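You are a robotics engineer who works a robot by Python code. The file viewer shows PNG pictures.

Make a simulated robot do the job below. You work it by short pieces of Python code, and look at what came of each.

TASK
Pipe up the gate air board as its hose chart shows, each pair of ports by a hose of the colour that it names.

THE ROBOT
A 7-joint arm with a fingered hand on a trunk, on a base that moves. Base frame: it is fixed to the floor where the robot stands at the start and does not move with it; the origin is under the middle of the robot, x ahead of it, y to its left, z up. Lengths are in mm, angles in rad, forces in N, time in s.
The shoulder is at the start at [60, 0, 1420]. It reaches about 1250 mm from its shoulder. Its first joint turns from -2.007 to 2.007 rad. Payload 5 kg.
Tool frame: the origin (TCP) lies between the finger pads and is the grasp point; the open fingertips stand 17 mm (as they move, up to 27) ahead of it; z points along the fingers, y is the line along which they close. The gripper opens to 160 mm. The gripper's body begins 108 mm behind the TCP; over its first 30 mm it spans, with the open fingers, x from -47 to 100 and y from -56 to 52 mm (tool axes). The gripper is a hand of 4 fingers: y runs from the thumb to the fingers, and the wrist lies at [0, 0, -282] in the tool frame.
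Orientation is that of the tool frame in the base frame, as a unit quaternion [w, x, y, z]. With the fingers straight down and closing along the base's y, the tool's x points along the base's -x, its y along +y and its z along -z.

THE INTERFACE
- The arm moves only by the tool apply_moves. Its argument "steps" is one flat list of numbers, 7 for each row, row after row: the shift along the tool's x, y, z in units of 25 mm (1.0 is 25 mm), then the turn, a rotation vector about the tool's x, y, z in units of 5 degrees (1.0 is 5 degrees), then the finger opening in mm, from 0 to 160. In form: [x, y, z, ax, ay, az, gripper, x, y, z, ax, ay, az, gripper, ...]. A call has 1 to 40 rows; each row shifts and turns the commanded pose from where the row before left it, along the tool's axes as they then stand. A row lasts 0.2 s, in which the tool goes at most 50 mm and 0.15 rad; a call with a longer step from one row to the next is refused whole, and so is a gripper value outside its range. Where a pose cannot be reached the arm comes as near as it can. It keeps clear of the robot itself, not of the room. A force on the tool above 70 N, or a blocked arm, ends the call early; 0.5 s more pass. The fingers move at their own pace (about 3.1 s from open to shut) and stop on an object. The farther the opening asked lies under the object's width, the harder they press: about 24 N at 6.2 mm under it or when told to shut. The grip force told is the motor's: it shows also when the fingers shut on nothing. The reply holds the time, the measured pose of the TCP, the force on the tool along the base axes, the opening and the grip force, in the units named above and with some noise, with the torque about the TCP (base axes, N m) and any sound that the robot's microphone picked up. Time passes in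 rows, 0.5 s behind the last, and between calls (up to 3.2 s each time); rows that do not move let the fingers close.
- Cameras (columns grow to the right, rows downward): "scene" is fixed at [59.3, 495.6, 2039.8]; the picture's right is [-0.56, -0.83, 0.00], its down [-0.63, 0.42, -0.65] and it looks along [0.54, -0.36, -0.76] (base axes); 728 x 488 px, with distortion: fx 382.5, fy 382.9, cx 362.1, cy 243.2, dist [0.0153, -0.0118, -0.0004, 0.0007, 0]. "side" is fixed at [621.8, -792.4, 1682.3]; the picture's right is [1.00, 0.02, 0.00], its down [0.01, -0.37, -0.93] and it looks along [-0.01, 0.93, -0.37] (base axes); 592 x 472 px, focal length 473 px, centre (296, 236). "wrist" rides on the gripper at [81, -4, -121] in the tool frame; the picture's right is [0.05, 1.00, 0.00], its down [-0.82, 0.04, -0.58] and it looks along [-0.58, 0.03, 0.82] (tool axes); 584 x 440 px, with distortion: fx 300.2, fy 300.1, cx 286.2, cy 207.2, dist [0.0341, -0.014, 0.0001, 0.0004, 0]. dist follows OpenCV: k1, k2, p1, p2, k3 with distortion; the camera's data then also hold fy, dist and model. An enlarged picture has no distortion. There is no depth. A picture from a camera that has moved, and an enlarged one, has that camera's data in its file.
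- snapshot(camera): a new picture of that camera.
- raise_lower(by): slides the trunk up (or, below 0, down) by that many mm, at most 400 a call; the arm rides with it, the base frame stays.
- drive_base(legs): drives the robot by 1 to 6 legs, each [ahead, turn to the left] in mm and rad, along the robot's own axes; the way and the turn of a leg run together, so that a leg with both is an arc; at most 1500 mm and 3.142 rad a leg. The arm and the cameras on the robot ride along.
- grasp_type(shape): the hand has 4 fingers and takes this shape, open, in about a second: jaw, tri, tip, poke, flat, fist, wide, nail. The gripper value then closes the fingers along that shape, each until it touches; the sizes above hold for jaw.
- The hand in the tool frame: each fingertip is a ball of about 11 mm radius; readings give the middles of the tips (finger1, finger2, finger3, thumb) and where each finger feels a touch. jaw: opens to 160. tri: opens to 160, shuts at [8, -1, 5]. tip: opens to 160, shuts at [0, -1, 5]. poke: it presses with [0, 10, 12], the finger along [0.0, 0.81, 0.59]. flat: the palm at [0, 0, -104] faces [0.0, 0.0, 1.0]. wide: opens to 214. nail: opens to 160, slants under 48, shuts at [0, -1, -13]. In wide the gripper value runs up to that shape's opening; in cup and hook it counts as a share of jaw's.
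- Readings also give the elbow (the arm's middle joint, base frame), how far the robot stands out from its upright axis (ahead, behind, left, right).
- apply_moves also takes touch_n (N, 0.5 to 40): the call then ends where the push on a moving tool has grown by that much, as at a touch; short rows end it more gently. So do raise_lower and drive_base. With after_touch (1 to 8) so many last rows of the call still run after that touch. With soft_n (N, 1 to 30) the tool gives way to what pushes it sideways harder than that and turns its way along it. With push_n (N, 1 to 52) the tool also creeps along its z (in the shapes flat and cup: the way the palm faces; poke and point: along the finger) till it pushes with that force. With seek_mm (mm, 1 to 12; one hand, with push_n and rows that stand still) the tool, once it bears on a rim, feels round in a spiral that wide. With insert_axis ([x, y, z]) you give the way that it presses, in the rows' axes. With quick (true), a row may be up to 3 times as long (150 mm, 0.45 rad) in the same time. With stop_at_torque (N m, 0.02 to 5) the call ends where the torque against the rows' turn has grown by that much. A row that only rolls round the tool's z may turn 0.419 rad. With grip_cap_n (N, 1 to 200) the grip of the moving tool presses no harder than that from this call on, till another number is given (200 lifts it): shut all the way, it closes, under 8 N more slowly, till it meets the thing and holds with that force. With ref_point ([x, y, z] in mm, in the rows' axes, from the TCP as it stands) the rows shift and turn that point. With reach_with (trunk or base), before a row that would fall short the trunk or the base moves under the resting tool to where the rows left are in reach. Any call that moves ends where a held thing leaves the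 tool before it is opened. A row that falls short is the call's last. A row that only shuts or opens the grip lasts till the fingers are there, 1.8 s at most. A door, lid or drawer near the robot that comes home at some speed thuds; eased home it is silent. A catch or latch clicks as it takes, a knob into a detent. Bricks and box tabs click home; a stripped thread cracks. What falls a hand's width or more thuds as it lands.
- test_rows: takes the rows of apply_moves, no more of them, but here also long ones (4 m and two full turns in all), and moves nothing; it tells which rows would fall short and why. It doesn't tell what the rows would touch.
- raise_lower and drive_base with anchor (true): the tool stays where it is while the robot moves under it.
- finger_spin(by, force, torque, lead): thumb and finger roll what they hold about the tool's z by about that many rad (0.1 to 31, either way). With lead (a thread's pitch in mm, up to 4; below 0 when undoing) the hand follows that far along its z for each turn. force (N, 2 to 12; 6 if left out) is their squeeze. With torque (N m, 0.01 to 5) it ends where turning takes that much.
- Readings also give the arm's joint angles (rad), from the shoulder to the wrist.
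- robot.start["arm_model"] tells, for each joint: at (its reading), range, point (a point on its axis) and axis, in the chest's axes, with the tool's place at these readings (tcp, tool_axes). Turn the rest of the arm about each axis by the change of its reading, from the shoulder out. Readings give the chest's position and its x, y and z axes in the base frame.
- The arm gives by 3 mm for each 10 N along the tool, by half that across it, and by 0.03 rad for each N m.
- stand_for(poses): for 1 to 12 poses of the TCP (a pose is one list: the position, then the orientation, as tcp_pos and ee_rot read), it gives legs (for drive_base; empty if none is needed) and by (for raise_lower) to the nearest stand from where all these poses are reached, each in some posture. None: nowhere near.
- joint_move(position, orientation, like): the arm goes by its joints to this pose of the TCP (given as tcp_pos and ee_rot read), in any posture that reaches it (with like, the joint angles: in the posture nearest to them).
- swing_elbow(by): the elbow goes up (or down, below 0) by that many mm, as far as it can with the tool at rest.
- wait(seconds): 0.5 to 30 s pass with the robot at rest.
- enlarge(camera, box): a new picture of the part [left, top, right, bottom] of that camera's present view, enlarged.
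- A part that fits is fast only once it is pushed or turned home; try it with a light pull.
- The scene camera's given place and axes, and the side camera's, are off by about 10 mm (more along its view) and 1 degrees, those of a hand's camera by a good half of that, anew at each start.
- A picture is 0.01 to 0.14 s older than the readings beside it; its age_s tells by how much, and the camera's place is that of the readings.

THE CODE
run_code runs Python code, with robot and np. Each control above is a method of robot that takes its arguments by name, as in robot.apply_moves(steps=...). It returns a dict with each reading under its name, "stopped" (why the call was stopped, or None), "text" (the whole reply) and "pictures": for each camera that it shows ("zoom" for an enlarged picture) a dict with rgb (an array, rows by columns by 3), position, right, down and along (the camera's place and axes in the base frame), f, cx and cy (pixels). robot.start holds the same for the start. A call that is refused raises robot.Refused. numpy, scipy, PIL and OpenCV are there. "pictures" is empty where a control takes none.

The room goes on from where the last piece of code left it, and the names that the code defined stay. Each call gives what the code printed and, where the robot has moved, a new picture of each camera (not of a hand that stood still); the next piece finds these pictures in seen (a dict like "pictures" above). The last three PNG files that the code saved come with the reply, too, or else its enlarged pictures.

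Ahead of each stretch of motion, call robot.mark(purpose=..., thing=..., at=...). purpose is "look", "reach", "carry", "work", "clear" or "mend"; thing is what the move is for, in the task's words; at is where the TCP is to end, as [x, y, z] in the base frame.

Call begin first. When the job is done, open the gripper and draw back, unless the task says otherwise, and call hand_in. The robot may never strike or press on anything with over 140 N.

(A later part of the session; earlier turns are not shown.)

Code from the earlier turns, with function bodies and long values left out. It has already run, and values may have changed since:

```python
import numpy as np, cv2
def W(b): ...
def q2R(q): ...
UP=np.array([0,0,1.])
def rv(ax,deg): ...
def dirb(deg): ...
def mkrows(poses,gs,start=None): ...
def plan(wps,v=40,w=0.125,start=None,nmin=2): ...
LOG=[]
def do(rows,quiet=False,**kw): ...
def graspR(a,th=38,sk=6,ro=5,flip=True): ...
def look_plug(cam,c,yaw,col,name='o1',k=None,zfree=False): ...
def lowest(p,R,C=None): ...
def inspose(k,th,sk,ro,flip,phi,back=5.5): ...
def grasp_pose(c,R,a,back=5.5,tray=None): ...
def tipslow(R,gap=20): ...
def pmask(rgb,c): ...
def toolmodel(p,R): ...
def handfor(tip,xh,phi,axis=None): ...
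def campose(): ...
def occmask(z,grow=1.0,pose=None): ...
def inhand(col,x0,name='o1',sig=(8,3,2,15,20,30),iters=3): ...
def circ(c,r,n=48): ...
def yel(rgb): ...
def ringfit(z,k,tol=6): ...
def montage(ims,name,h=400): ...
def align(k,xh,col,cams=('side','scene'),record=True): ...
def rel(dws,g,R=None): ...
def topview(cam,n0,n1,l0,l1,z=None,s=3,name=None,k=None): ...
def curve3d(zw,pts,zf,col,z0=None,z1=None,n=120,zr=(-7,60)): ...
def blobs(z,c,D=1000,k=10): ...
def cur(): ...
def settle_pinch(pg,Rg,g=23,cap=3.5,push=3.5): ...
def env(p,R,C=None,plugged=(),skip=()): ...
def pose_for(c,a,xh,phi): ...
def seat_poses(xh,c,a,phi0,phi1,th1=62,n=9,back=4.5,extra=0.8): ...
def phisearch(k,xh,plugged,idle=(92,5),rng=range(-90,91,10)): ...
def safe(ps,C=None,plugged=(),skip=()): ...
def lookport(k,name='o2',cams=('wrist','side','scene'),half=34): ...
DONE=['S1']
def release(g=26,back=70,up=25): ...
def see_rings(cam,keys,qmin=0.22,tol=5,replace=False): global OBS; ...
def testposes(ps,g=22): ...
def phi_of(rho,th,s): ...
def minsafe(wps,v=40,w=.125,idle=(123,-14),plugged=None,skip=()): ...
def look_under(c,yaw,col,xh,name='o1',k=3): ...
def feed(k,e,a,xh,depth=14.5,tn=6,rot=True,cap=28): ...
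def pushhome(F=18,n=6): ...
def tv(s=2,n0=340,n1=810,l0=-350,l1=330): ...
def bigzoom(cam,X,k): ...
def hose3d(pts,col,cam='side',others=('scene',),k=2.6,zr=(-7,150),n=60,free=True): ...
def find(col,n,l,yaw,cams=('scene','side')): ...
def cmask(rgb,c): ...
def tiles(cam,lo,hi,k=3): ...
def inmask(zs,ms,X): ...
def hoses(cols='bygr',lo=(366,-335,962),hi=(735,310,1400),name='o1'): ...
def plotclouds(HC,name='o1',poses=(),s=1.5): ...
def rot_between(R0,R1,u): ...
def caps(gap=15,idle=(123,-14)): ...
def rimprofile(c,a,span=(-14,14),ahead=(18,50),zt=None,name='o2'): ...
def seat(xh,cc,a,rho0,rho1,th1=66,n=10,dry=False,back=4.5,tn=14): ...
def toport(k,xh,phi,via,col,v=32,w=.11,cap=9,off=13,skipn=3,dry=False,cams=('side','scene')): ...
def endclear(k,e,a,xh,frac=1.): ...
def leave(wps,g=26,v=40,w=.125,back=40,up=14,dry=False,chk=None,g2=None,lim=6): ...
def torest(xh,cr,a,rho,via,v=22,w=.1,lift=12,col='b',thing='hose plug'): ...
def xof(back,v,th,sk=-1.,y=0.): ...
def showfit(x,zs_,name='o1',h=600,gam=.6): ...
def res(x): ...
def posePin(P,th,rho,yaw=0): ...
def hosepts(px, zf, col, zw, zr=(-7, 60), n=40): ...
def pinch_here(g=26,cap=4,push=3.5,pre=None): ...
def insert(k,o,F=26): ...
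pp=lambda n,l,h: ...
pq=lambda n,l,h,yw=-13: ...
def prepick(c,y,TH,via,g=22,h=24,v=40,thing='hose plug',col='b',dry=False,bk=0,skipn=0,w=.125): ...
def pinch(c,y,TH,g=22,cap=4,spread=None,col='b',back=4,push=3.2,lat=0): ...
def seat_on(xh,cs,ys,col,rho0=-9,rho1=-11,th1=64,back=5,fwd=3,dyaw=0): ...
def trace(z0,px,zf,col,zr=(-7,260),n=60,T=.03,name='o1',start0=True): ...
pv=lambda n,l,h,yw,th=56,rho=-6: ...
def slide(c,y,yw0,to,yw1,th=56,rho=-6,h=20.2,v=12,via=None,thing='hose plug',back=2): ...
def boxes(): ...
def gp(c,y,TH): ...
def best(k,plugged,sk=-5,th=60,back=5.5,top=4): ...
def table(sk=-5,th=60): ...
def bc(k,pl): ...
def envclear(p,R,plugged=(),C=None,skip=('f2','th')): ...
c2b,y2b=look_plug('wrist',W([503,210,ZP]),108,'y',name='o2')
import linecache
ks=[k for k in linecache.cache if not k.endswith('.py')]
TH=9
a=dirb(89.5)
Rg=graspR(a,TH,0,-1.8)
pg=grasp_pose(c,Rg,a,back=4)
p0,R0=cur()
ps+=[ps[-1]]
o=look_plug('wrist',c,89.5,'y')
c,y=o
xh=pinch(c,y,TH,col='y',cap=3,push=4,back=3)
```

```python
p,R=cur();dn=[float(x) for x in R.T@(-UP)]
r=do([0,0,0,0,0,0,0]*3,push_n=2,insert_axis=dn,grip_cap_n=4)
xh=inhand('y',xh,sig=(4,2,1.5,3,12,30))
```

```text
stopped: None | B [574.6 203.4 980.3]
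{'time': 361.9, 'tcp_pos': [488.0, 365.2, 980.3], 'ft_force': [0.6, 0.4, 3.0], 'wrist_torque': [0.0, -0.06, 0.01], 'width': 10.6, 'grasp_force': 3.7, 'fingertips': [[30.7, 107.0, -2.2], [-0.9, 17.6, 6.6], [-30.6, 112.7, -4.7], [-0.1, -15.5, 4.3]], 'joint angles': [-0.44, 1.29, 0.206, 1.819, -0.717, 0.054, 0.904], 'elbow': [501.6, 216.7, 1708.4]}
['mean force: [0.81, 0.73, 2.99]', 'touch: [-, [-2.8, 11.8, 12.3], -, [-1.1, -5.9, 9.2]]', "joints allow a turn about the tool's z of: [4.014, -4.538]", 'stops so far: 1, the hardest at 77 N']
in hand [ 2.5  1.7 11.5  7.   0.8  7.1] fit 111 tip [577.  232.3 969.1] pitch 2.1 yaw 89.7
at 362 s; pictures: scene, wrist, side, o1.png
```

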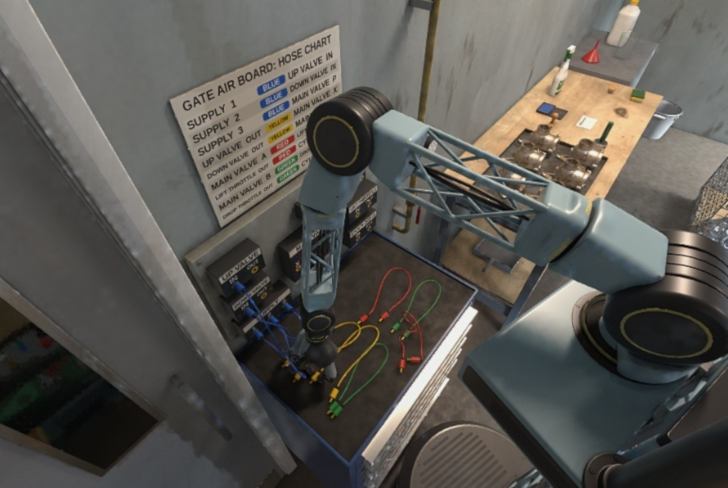

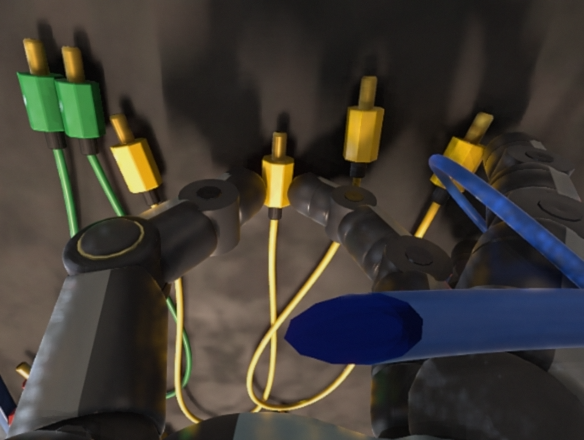

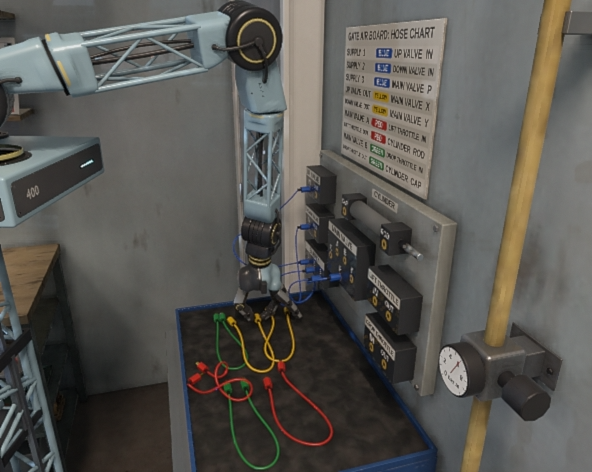

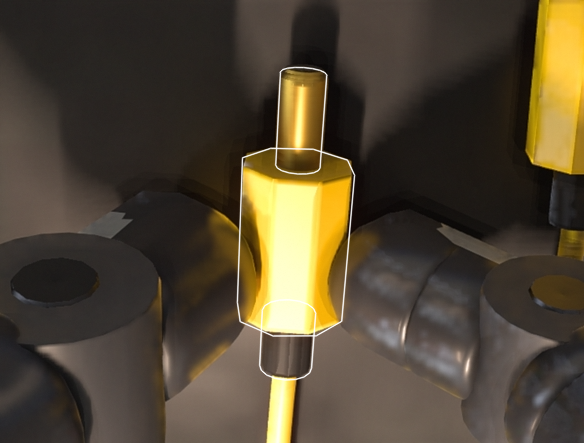

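```python
def torest2(xh,cr,a,rho,mids,v=18,w=.09,lift=12,col='y',thing='hose plug'):
    p,R=cur();ph,Rh=pose_for(cr+UP*7,a,xh,rho)
    w2=[(W(b),rot_between(R,Rh,u)@rv(np.array([0,1.,0]),t)) for b,u,t in mids]+[(ph,Rh)]
    ps=plan([(p+UP*lift,R)],v=6)[:-1];ps+=plan(w2,v=v,w=w,start=ps[-1]);ps+=[ps[-1]]
    print('tilts',[int(np.degrees(np.arcsin(x[1][2,0]))) for x in ps],'f3 low',[lowest(*x,caps(idle=(107,-2)))['f3'] for x in ps])
    C={k:v_ for k,v_ in caps(idle=(107,-2)).items() if k in('cam','palm','f1')};sf=safe(ps,C,DONE);i=int(np.argmin([x[0] for x in sf]));print(len(ps),'min',i,sf[i])
    rows=mkrows(ps,[0]*len(ps),start=(p,R));t=robot.test_rows(steps=rows)['text']
    if not t.startswith('every') or sf[i][0]<6 or min(x[1][2,0] for x in ps)<0.05: print('not moved',t[:300]);return None
    robot.mark(purpose='carry',thing=thing+': onto a rest to deepen the grip',at=[float(x) for x in ph])
    r=do(rows)
    if r['stopped']: return None
    return inhand(col,xh,sig=(4,2,2,10,8,30))
a=dirb(102)
xh2=torest2(xh,c2b+a*2+UP*16.4,a,-10,[([560,182,1006],.3,10),([515,184,1009],.85,10)],thing='yellow hose plug')
if xh2 is not None: cs,ys=look_under(c2b,y2b,'y',xh2,name='o2')
```

```text
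tilts [9, 9, 9, 10, 13, 18, 18, 17, 15, 10, 7, 6, 6] f3 low [1.6, 6.6, 10.6, 13.3, 20.9, 28.0, 34.5, 40.9, 45.9, 47.5, 47.3, 47.1, 47.1]
13 min 0 (10.9, 'f1/tray')
stopped: None | B [ 500.7  208.  1002.5]
{'time': 365.1, 'tcp_pos': [416.1, 347.6, 1002.5], 'ft_force': [-0.3, -0.3, 0.4], 'wrist_torque': [0.01, 0.02, -0.03], 'width': 10.1, 'grasp_force': 3.9, 'fingertips': [[30.3, 104.1, -1.2], [-0.9, 17.6, 6.6], [-29.7, 105.9, -0.8], [-0.1, -15.5, 4.3]], 'joint angles': [-0.806, 1.225, -0.077, 2.107, -0.361, -0.414, 0.602], 'elbow': [396.9, 347.7, 1733.6]}
['touch: [-, [-0.2, 9.3, 8.7], -, [-0.5, -6.0, 8.6]]', "joints allow a turn about the tool's z of: [4.712, -3.491]", 'stops so far: 1, the hardest at 77 N']
in hand [ 3.8  1.3 10.3  7.9 -1.7 26.9] fit 93 tip [494.8 237.6 992.6] pitch -1.4 yaw 104.1
under [503.  207.1  98.7] moved [-0.2 -2.7] fit 19 held [501.1 212.7 993.2]
at 365 s; pictures: scene, wrist, side, o1.png, o2.png
```

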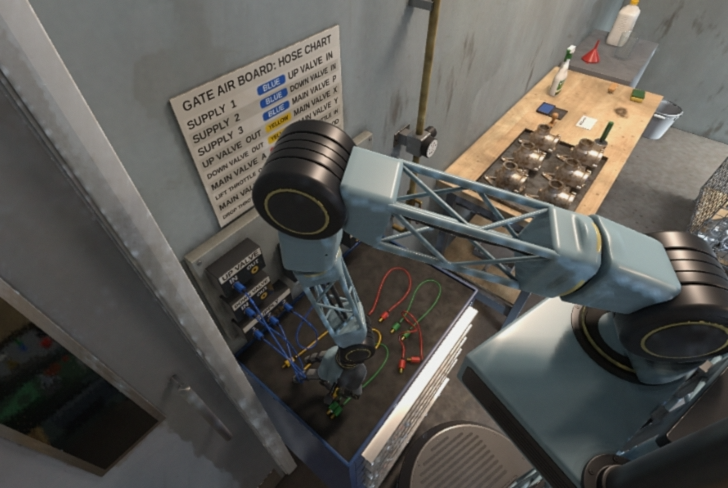

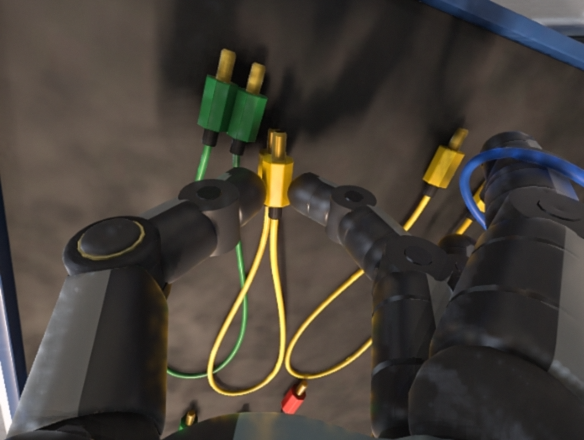

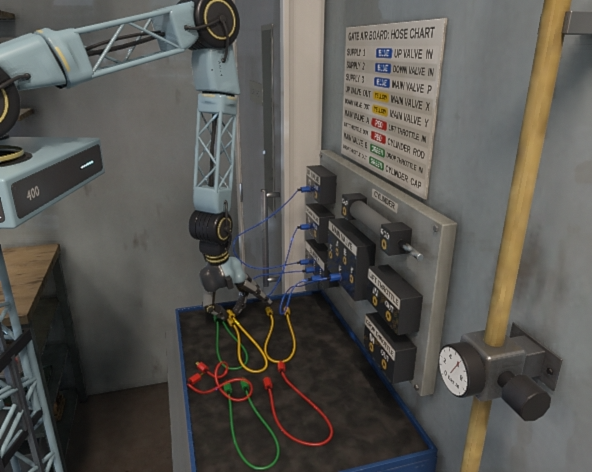

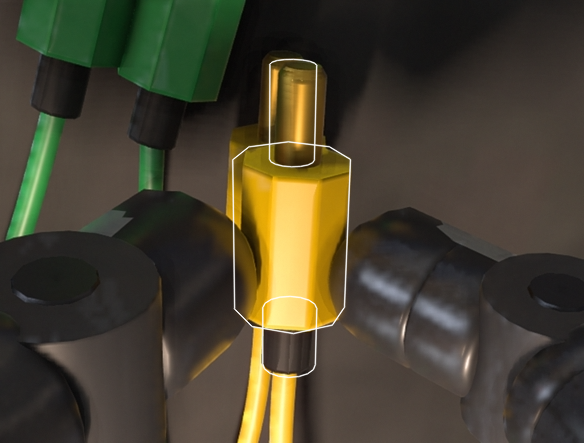

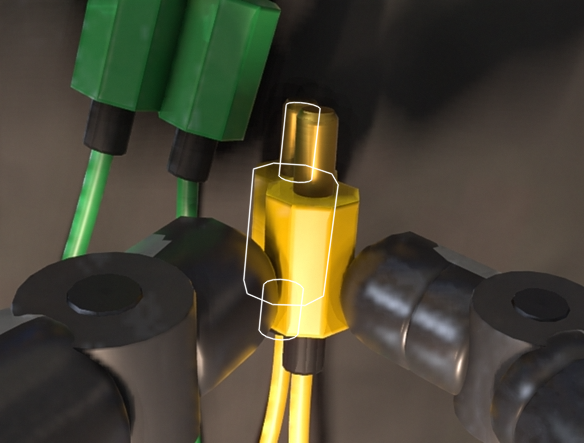

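```python
xh=np.array([2.6,1.3,11.5,8,-1,0.])
x2=seat_on(xh,cs,ys+1.5,'y',rho0=-10,rho1=-12,back=5.2)
```

```text
low {'f2': 16.4, 'th': 7.5, 'f1': 70.4, 'f3': 17.4, 'cam': 107.4, 'palm': 21.5} env (np.float64(21.4), 'palm', 'tray') (np.float64(50.5), 'f1', 'tray')
stopped: None | B [501.8 199.6 985.7]
{'time': 369.0, 'tcp_pos': [419.7, 339.9, 985.7], 'ft_force': [1.1, -0.8, 1.7], 'wrist_torque': [0.05, 0.0, 0.01], 'width': 11.7, 'grasp_force': 1.7, 'fingertips': [[30.2, 117.1, -8.4], [-0.9, 17.6, 6.6], [-29.3, 117.9, -10.7], [-0.1, -15.5, 4.3]], 'joint angles': [-0.024, 1.585, 0.176, 1.763, -1.777, -0.913, 1.161], 'elbow': [560.6, 18.7, 1557.7]}
['touch: [-, [-5.0, 14.2, 15.1], -, [-2.6, -4.8, 6.4]]', "joints allow a turn about the tool's z of: [1.745, -4.887]", 'stops so far: 1, the hardest at 77 N']
in hand [ 0.6  1.6  8.2 63.  -2.9 14.4] fit 96 tip [498.1 232.4 982.8] pitch 0.9 yaw 100.9
at 369 s; pictures: scene, wrist, side, o1.png
```

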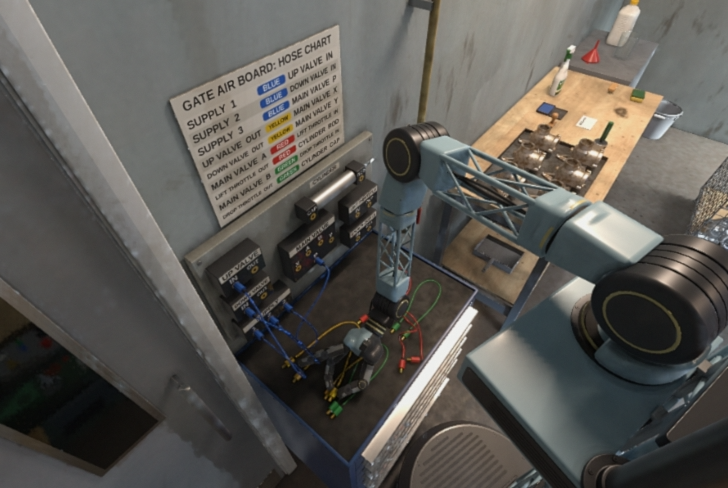

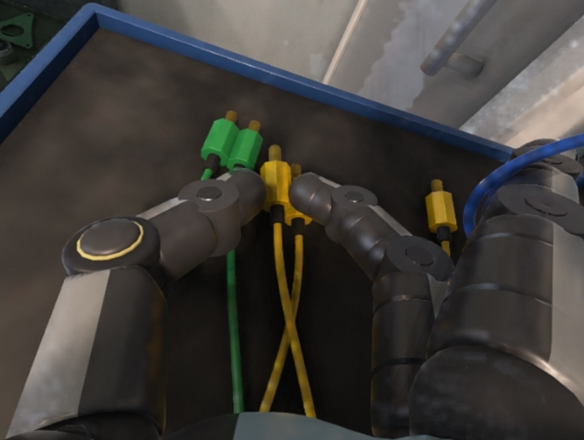

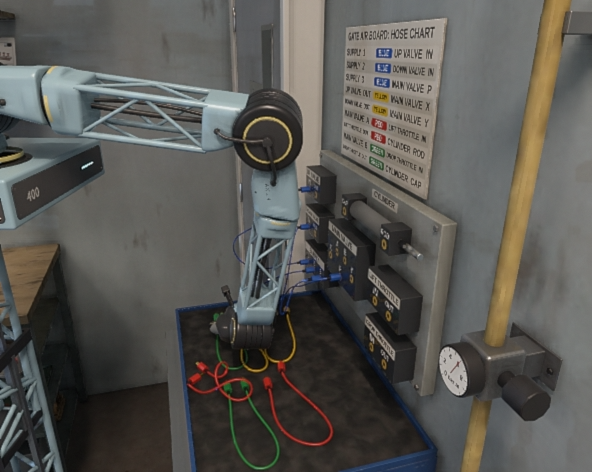

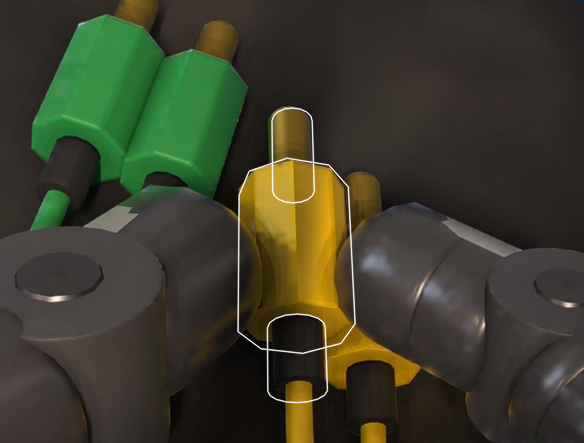

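```python
xh=x2.copy()
phisearch('Y',xh,DONE,idle=(94,4.5),rng=range(50,101,5))
o=toport('Y',xh,76,[([-10,-4,22],.02),([475,140,1060],.2),([520,10,1150],.6),([600,-62,1200],.95)],'y',cap=28,v=36)
```

```text
Y 50:-1(f1/drop) 55:4(f1/drop) 60:10(f1/drop) 65:16(f1/drop) 70:22(f1/drop) 75:24(th/main) 80:24(th/main) 85:24(th/main) 90:24(th/main) 95:24(th/main) 100:24(th/main)
24 min 23 (28.1, 'th/main') [12.5, 28.8, 39.7, 46.4, 51.7, 57.6, 63.5, 69.3, 74.0, 78.7, 83.4, 88.0, 92.6, 97.4, 102.7, 108.5, 114.7, 121.2, 113.3, 102.8, 84.6, 57.8, 35.4, 28.1]
stopped: None | B [ 695.1  -64.7 1204.5]
{'time': 374.5, 'tcp_pos': [682.9, 145.1, 1204.5], 'ft_force': [-0.1, 0.1, 0.2], 'wrist_torque': [0.01, -0.04, 0.0], 'width': 8.0, 'grasp_force': 11.4, 'fingertips': [[29.7, 92.4, 5.1], [0.0, 16.2, 6.4], [-29.2, 93.2, 5.3], [-0.3, -13.8, 4.0]], 'joint angles': [0.531, 1.398, 0.372, 2.066, -1.079, -1.243, 2.599], 'elbow': [496.3, -240.3, 1662.3]}
['touch: [-, [-2.4, 7.6, 6.2], -, [-2.7, -3.8, 6.7]]', "joints allow a turn about the tool's z of: [0.698, -6.283]", 'stops so far: 1, the hardest at 77 N']
err [ 1.1  2.  -2.2] [-0.26  0.03  0.4 ]
in hand [-0.5  1.   9.1 62.4 -4.7 27.5] fit 49 tip [ 726.4  -60.8 1202.1] pitch 1.6 yaw 0.1
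wrist ring off [1.5 2. ] q 0.55; side ring off [ 0.1 -0. ] q 0.5; scene ring off [-0. -0.] q 0.6; side depth 4.8 score 0.75 lever 0.25; scene depth 5.0 score 0.57 lever 0.76; 
port - tip [ 9.1 -6.2  1.2] depth shift 4.8
at 374 s; pictures: scene, wrist, side, o1.png, o2.png
```

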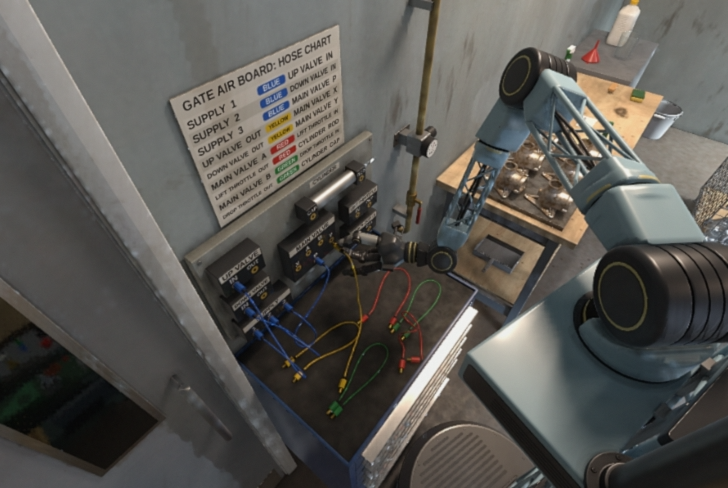

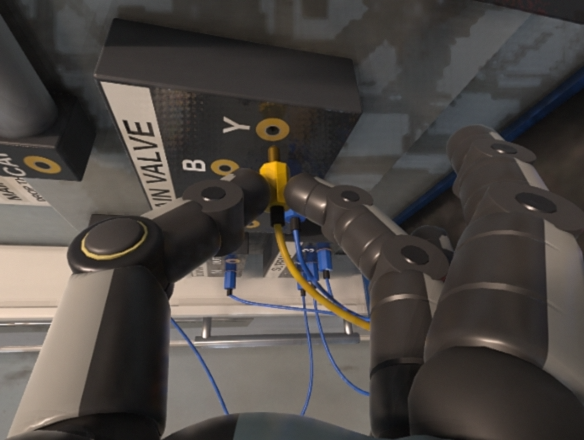

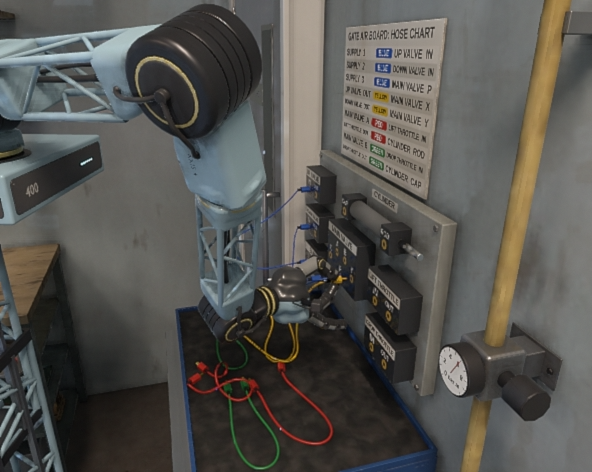

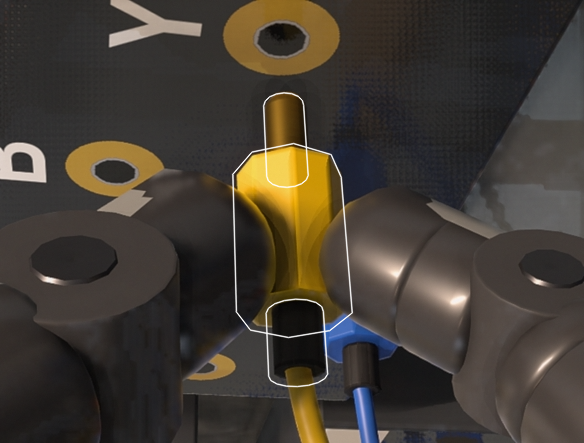

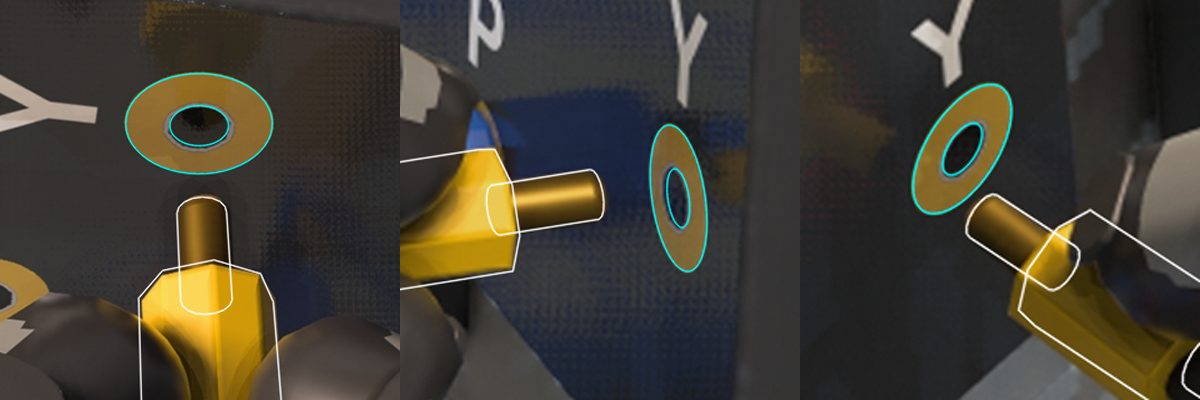

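```python
r=insert('Y',o)
```

```text
{'f2': (9.0, 'main'), 'th': (5.7, 'main'), 'f1': (28.7, 'drop'), 'f3': (54.4, 'main'), 'cam': (83.7, 'lift'), 'palm': (96.9, 'lift')}
stopped: stopped in row 10: the force on the tool changed by as much as was asked; the commanded pose now lies on the row's line, as far along as the tool got | B [ 711.1  -72.4 1209.5]
{'time': 377.1, 'tcp_pos': [700.4, 142.5, 1209.5], 'ft_force': [-1.3, -1.1, 0.3], 'wrist_torque': [-0.01, -0.01, 0.05], 'width': 7.9, 'grasp_force': 24.1, 'fingertips': [[29.8, 95.0, 4.0], [-0.5, 15.3, 5.6], [-30.3, 95.5, 3.6], [0.3, -12.6, 3.5]], 'joint angles': [0.517, 1.367, 0.375, 2.049, -1.061, -1.21, 2.651], 'elbow': [501.1, -234.3, 1672.4]}
['touch: [-, [-3.0, 8.5, 7.6], -, [-2.9, -4.6, 5.9]]', "joints allow a turn about the tool's z of: [0.873, -6.283]", 'stops so far: 1, the hardest at 77 N', "stopped in row 10: the force on the tool changed by as much as was asked; the commanded pose now lies on the row's line, as far along as the tool got"]
stem in by 9.0
stopped: None | B [ 719.5  -72.  1209. ]
{'time': 378.7, 'tcp_pos': [708.3, 145.3, 1209.0], 'ft_force': [-17.4, -9.7, 2.2], 'wrist_torque': [-0.02, 0.06, 0.08], 'width': 8.4, 'grasp_force': 24.2, 'fingertips': [[29.8, 95.0, 4.0], [-0.2, 15.7, 5.7], [-30.4, 93.9, 5.2], [0.7, -11.5, 3.4]], 'joint angles': [0.511, 1.363, 0.384, 2.033, -1.052, -1.19, 2.667], 'elbow': [499.5, -229.0, 1672.8]}
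['mean force: [-11.61, -6.95, 1.17]', 'touch: [-, [-3.3, 8.7, 6.3], -, [-2.9, -3.8, 4.0]]', "joints allow a turn about the tool's z of: [0.698, -6.283]", 'heard: snap', 'stops so far: 1, the hardest at 77 N']
['S1', 'S2', 'DI', 'UI', 'P', 'S3', 'Y']
at 379 s; pictures: scene, wrist, side, o2.png
```

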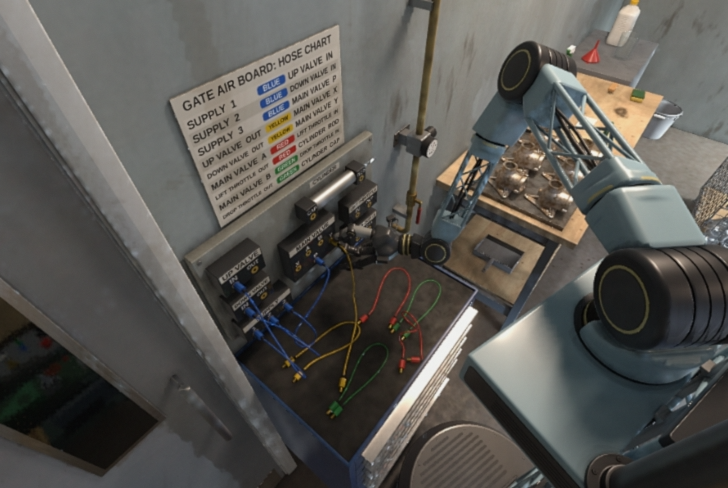

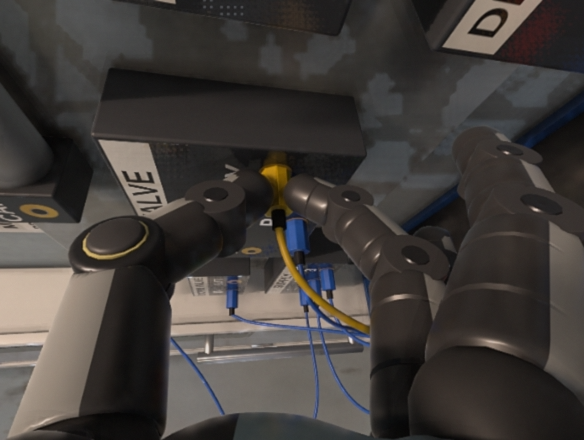

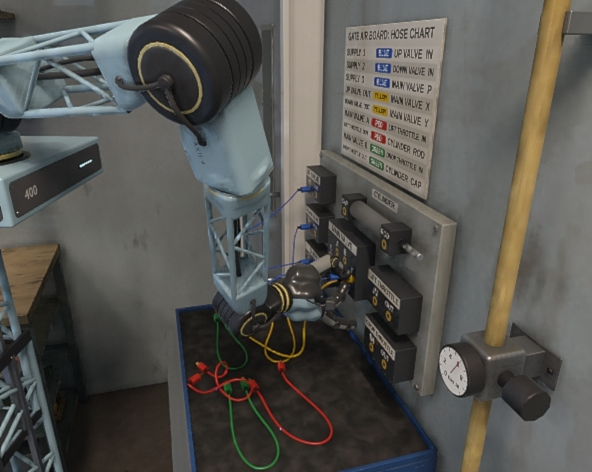

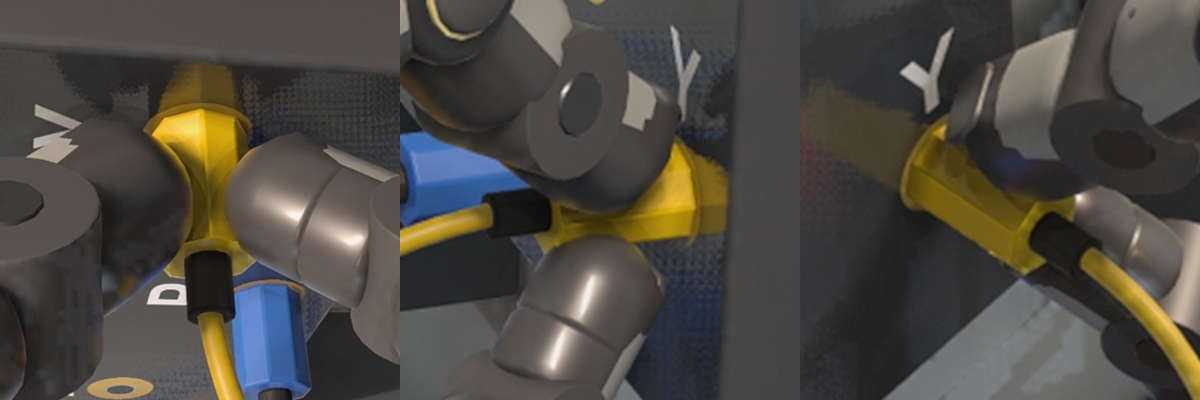

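```python
tv(s=2)
```

```text
at 379 s; pictures: o1.png, o2.png
```

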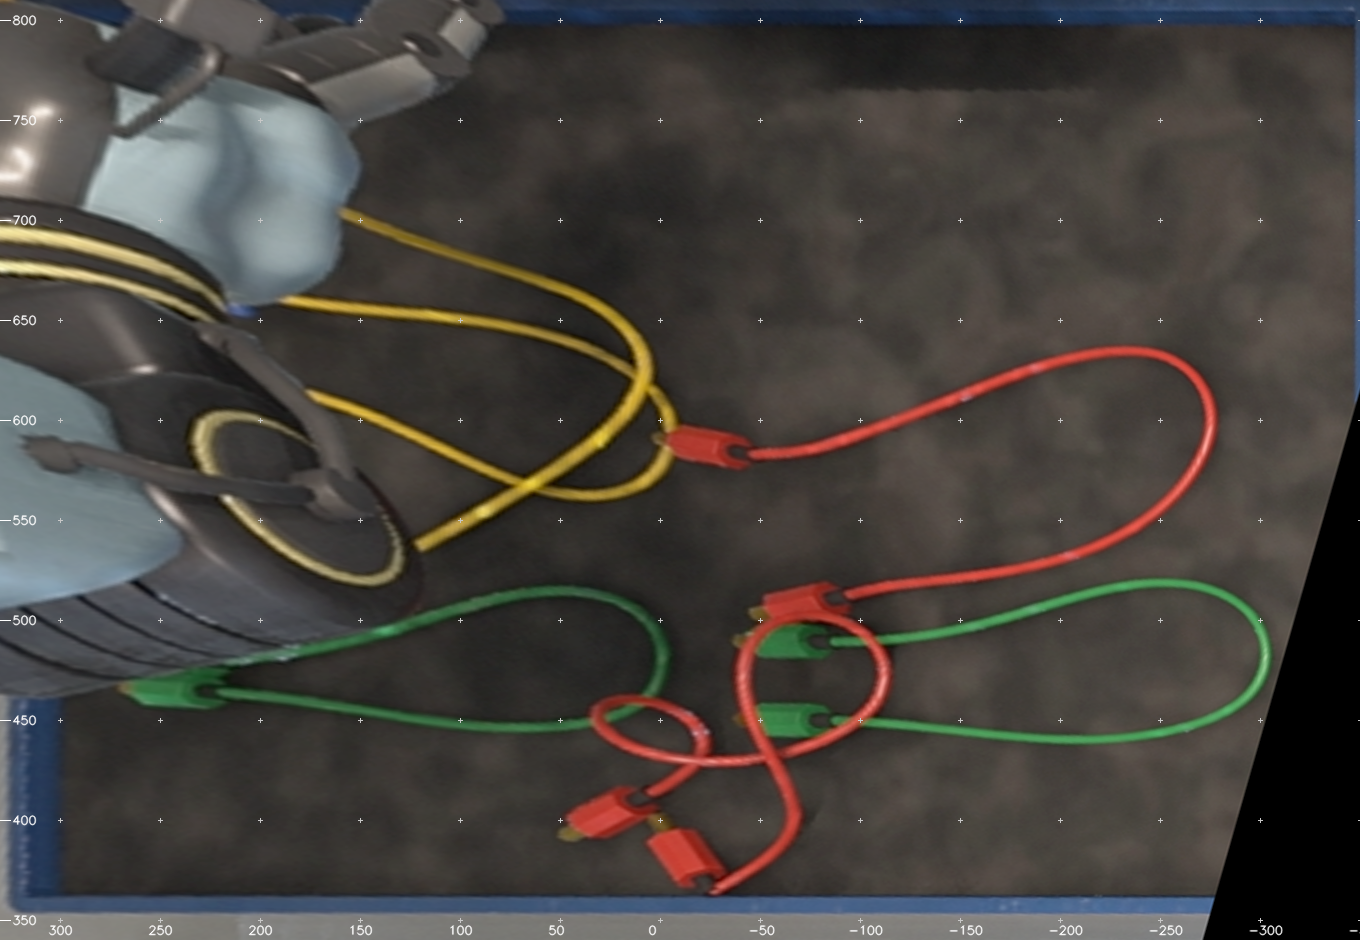

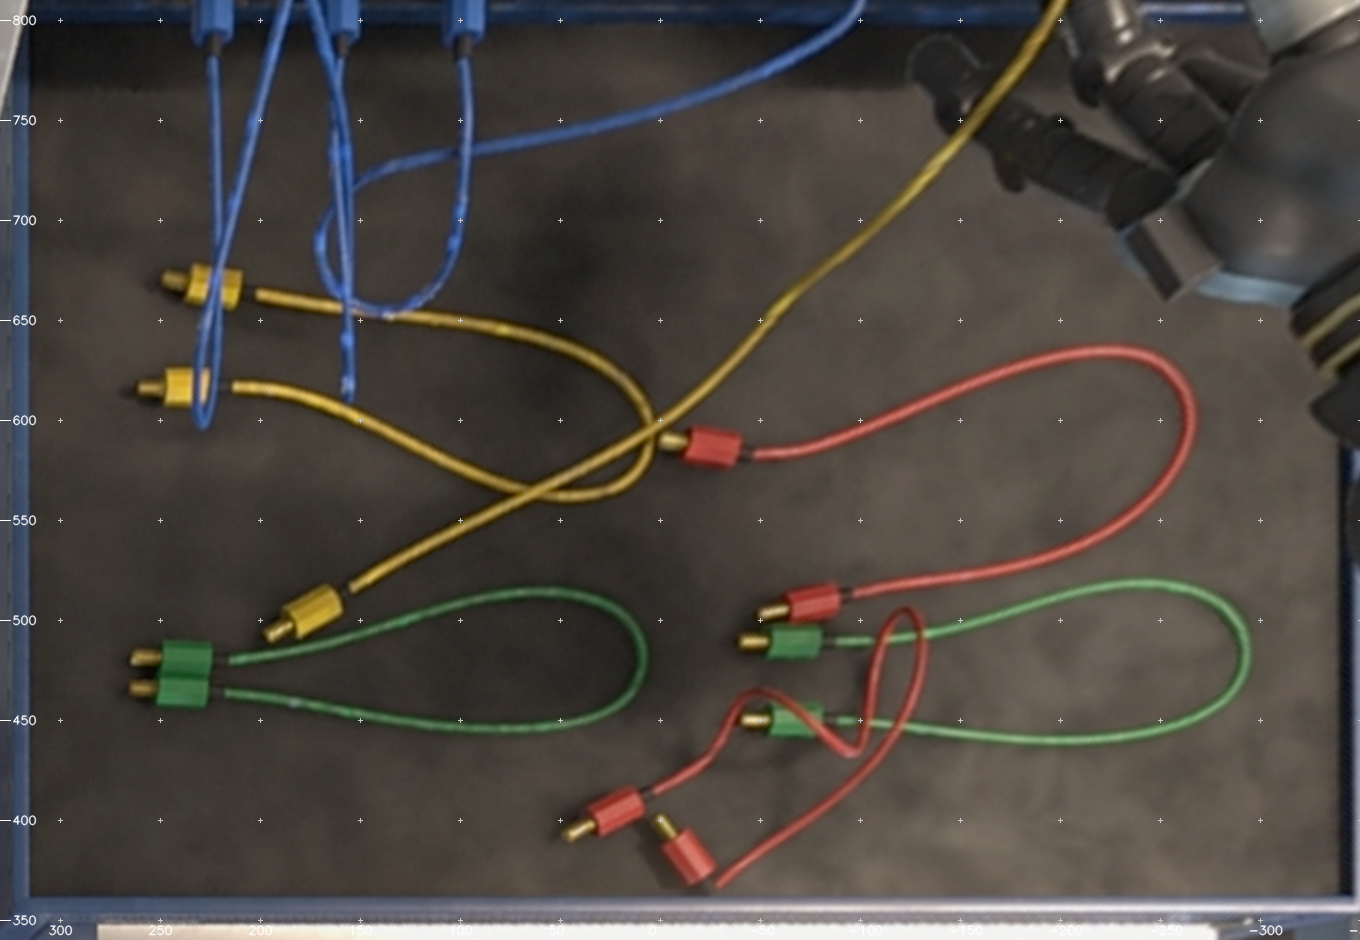

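```python
c,y=find('y',505,173,120,cams=('scene',));TH=9
Rg=graspR(dirb(y),TH,0,-1.8);pg=grasp_pose(c,Rg,dirb(y),back=3.5);p0,R0=cur()
HY=np.array([W(b) for b in [(706,-64,1204),(680,-62,1197),(660,-55,1170),(645,-45,1130),(625,-25,1080),(600,5,1030),(575,45,995),(550,95,975)]])
HY=np.vstack([np.linspace(HY[i],HY[i+1],6) for i in range(len(HY)-1)])
wps=[(W([600,-110,1235]),rot_between(R0,Rg,.12)),(W([505,-10,1175]),rot_between(R0,Rg,.5)),(W([478,125,1080]),rot_between(R0,Rg,.93)),(pg+UP*22+Rg[:,1]*3,Rg)]
r=leave(wps,g=26,g2=21,chk=HY,back=45,up=14)
if r: o=look_plug('wrist',c,y,'y')
```

```text
scene plug [504.7 174.  118.9] moved [-0.3  1. ] fit 28
rows 31 min clear 25 (23.9, 'f2/tray') [66.4, 90.9, 105.1, 110.9, 114.5, 116.4, 117.0, 116.9, 118.2, 117.2, 113.7, 99.5, 87.5, 79.7, 77.3, 81.5, 92.6, 108.3, 98.3, 94.1, 95.0, 85.1, 82.9, 54.7, 31.5, 23.9, 23.9]
hose [17.0, 15.2, 29.9, 44.5, 62.1, 77.6, 85.5, 90.8, 95.3, 99.6, 90.0, 74.7, 57.9, 40.6, 25.8, 19.9, 28.3, 32.2, 31.6, 38.0, 51.2, 66.8, 84.3, 99.8, 110.7, 98.9, 83.3, 81.7, 81.4, 81.4]
stopped: None | B [ 509.8  176.8 1001.9]
{'time': 385.3, 'tcp_pos': [434.1, 320.5, 1001.9], 'ft_force': [-0.1, -0.1, -0.7], 'wrist_torque': [0.01, 0.0, 0.0], 'width': 20.2, 'grasp_force': 0.1, 'fingertips': [[30.0, 123.8, -15.5], [-0.1, 21.1, 7.0], [-30.4, 124.2, -14.8], [0.3, -22.9, 4.7]], 'joint angles': [-0.56, 1.22, 0.068, 1.963, -1.88, -0.082, 1.663], 'elbow': [471.3, 260.6, 1739.6]}
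["joints allow a turn about the tool's z of: [1.396, -5.585]", 'stops so far: 1, the hardest at 77 N']
err [0.3 5.  1. ]
wrist plug [506.3 174.4 120.1] moved [1.6 0.4] fit 34
at 385 s; pictures: scene, wrist, side, o1.png
```

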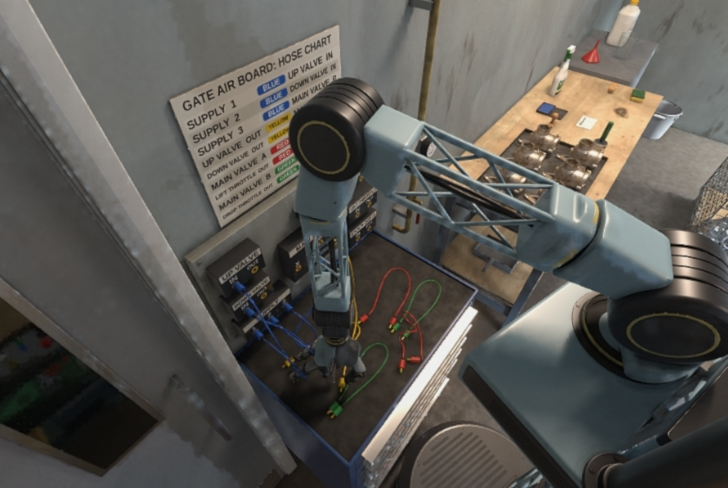

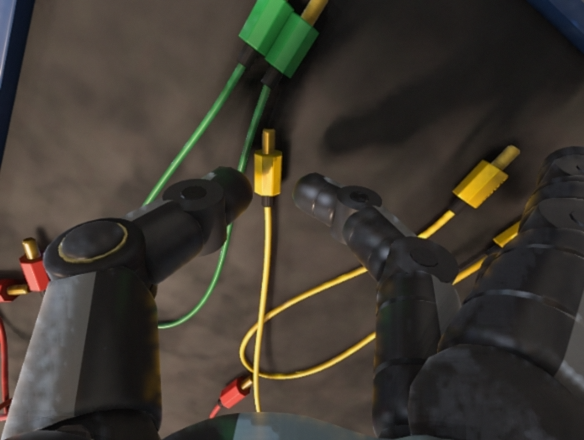

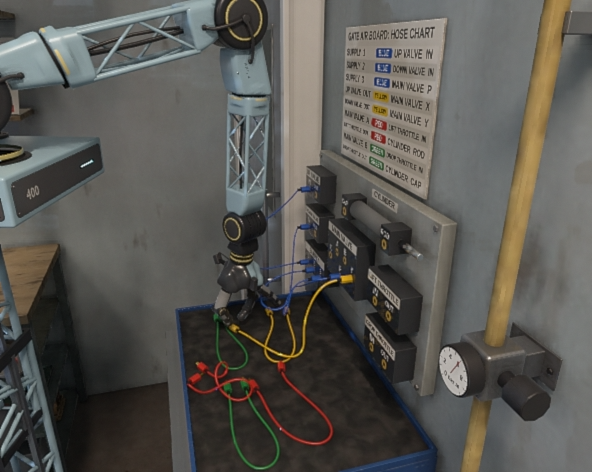

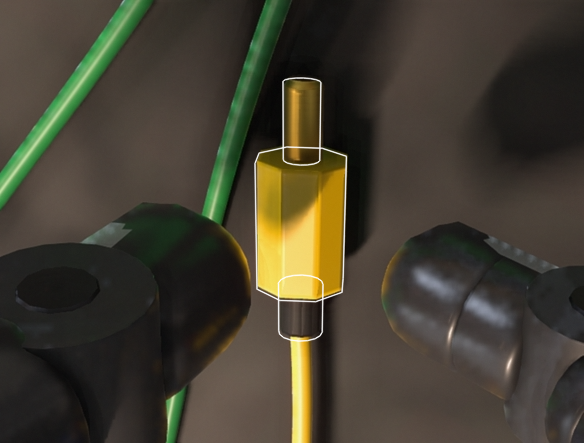

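```python
c,y=o;a=dirb(y);Rg=graspR(a,TH,0,-1.8);pg=grasp_pose(c,Rg,a,back=4.5);p0,R0=cur();s=dirb(y-90)
ps=[(pg+UP*h+s*l_,Rg) for h,l_ in [(15,3),(8,4),(6,7),(4.5,10),(3,13),(2.5,14),(2.5,12)]]
robot.mark(purpose='reach',thing='yellow hose plug',at=[float(x) for x in ps[-1][0]])
r=do(mkrows(ps,[21]*len(ps),start=(p0,R0)))
o=look_plug('wrist',c+s*9,y,'y')
```

```text
stopped: None | B [517.  177.1 981.1]
{'time': 387.2, 'tcp_pos': [440.9, 322.9, 981.1], 'ft_force': [-0.2, 0.3, 0.1], 'wrist_torque': [-0.01, -0.04, 0.03], 'width': 20.4, 'grasp_force': 0.0, 'fingertips': [[30.0, 123.8, -15.5], [-0.1, 21.1, 7.0], [-30.4, 124.2, -14.8], [0.3, -22.9, 4.7]], 'joint angles': [-0.552, 1.262, 0.072, 1.92, -1.878, -0.079, 1.623], 'elbow': [473.8, 260.1, 1720.1]}
["joints allow a turn about the tool's z of: [1.396, -5.585]", 'stops so far: 1, the hardest at 77 N']
wrist plug [511.2 175.  124.1] moved [-2.8 -3.9] fit 101
at 387 s; pictures: scene, wrist, side, o1.png
```

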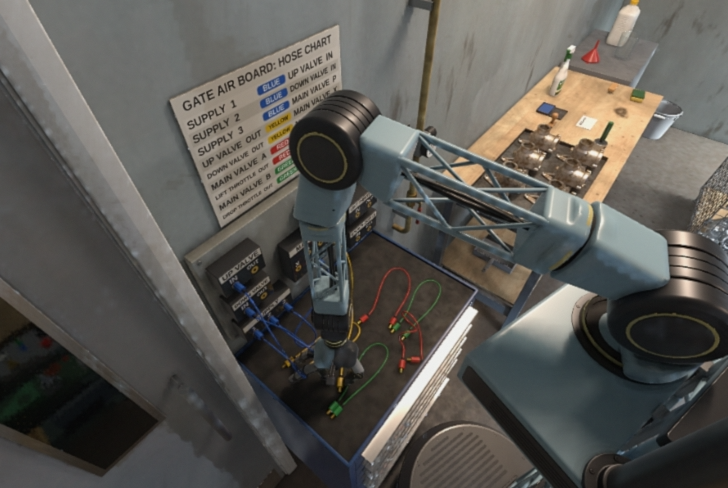

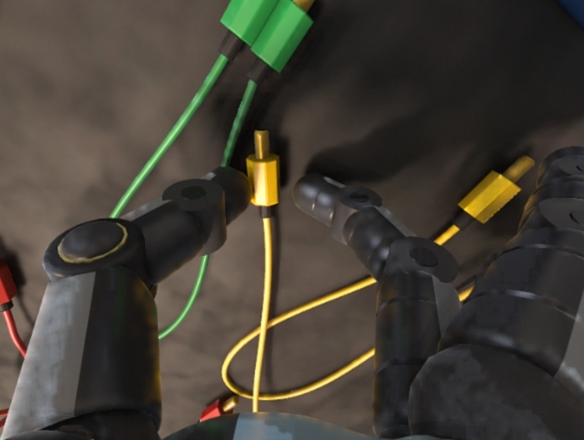

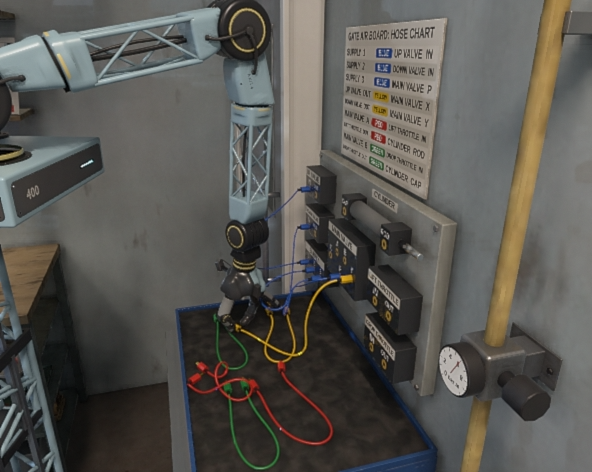

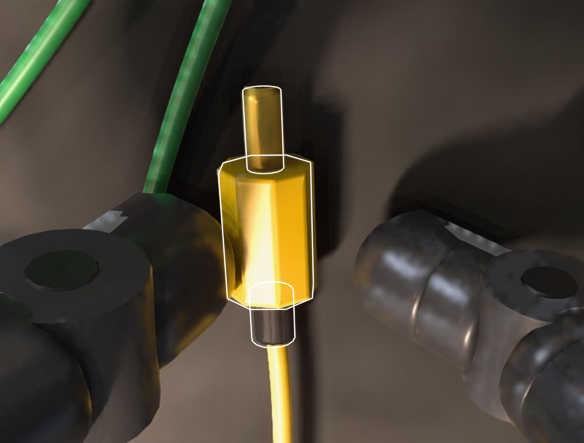

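```python
c,y=o
r=pinch_here(16,cap=4,push=3.2)
p,R=cur();ct=R.T@(c-p);xh=inhand('y',np.r_[ct[0],0,ct[2],TH,0,0],sig=(4,2,1.5,3,12,30))
cs,ys=find('r',587,-26,80,cams=('scene','side'))
```

```text
stopped: None | B [517.  176.4 979.2]
{'time': 388.9, 'tcp_pos': [441.1, 322.3, 979.2], 'ft_force': [-1.4, -0.4, 4.2], 'wrist_torque': [-0.01, 0.03, 0.01], 'width': 11.2, 'grasp_force': 3.8, 'fingertips': [[30.1, 124.1, -13.5], [0.1, 15.6, 6.1], [-30.4, 124.2, -14.8], [0.5, -19.2, 4.0]], 'joint angles': [-0.553, 1.265, 0.07, 1.918, -1.876, -0.079, 1.621], 'elbow': [474.6, 259.1, 1718.9]}
['mean force: [-0.11, -0.31, 3.46]', 'touch: [-, [-3.2, 9.6, 13.2], -, [-4.2, -15.7, 13.7]]', "joints allow a turn about the tool's z of: [1.571, -5.585]", 'stops so far: 1, the hardest at 77 N']
in hand [ 2.1 -1.4 13.   9.  -3.3 10.7] fit 50 tip [500.3 200.4 967.1] pitch -0.1 yaw 123.5
scene plug [586.8 -24.9  79.8] moved [-0.2  1.1] fit 49
side plug [586.6 -25.3  80.7] moved [-0.4  0.7] fit 82
at 389 s; pictures: scene, wrist, side, o1.png
```

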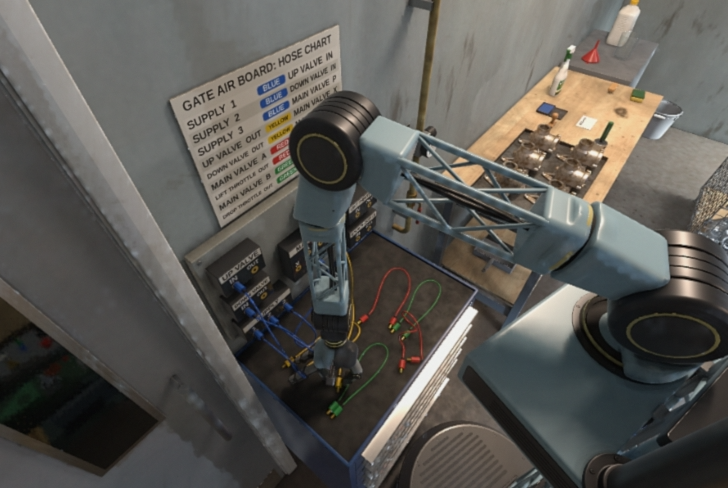

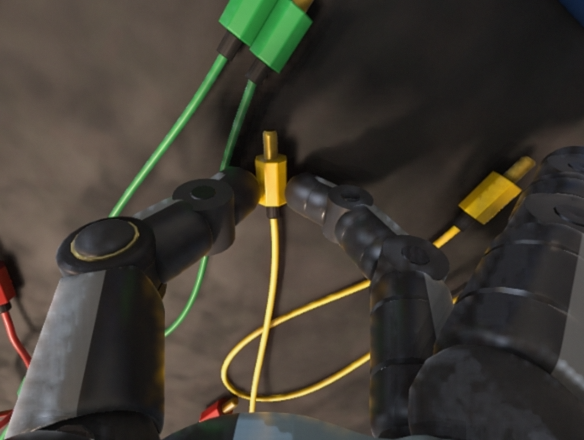

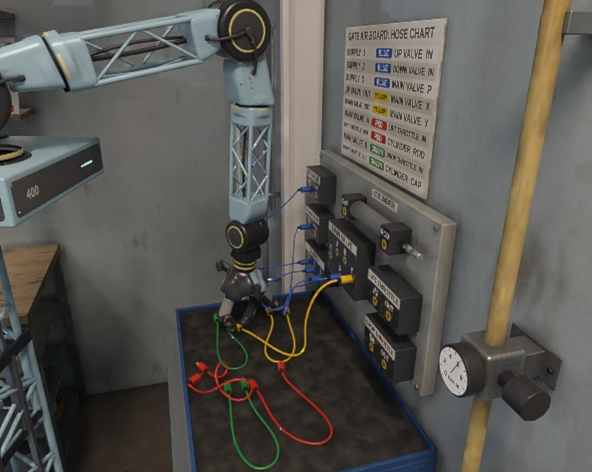

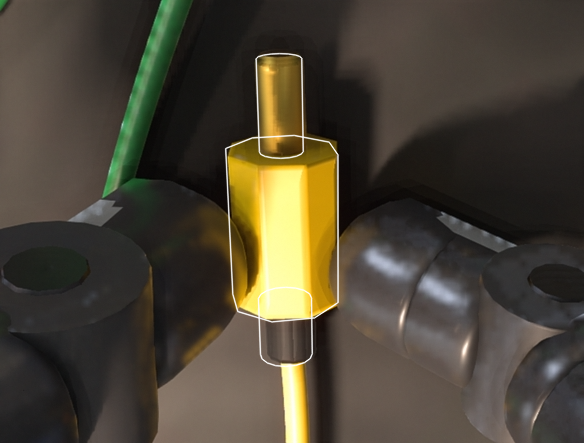

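```python
p,R=cur();dn=[float(x) for x in R.T@(-UP)]
r=do([0,-.04,0,0,0,0,0]+[0,0,0,0,0,0,0]*2,push_n=2,insert_axis=dn,grip_cap_n=4)
xh=inhand('y',xh,sig=(4,2,1.5,3,12,30))
```

```text
stopped: None | B [516.7 176.4 979.2]
{'time': 390.0, 'tcp_pos': [440.8, 322.2, 979.2], 'ft_force': [0.6, 0.8, 4.3], 'wrist_torque': [0.02, -0.05, 0.01], 'width': 10.6, 'grasp_force': 3.9, 'fingertips': [[30.2, 106.2, -1.1], [0.1, 15.6, 6.1], [-30.0, 106.6, -3.6], [-0.6, -18.6, 3.9]], 'joint angles': [-0.539, 1.265, 0.084, 1.92, -1.874, -0.066, 1.613], 'elbow': [478.0, 255.9, 1718.4]}
['mean force: [0.52, 0.61, 2.7]', 'touch: [-, [-2.7, 9.4, 12.3], -, [0.0, -9.2, 8.3]]', "joints allow a turn about the tool's z of: [4.538, -5.585]", 'stops so far: 1, the hardest at 77 N']
in hand [ 1.9 -1.3 13.   8.2 -3.   6.9] fit 35 tip [500.1 200.9 967. ] pitch 0.6 yaw 123.1
at 390 s; pictures: scene, wrist, side, o1.png
```

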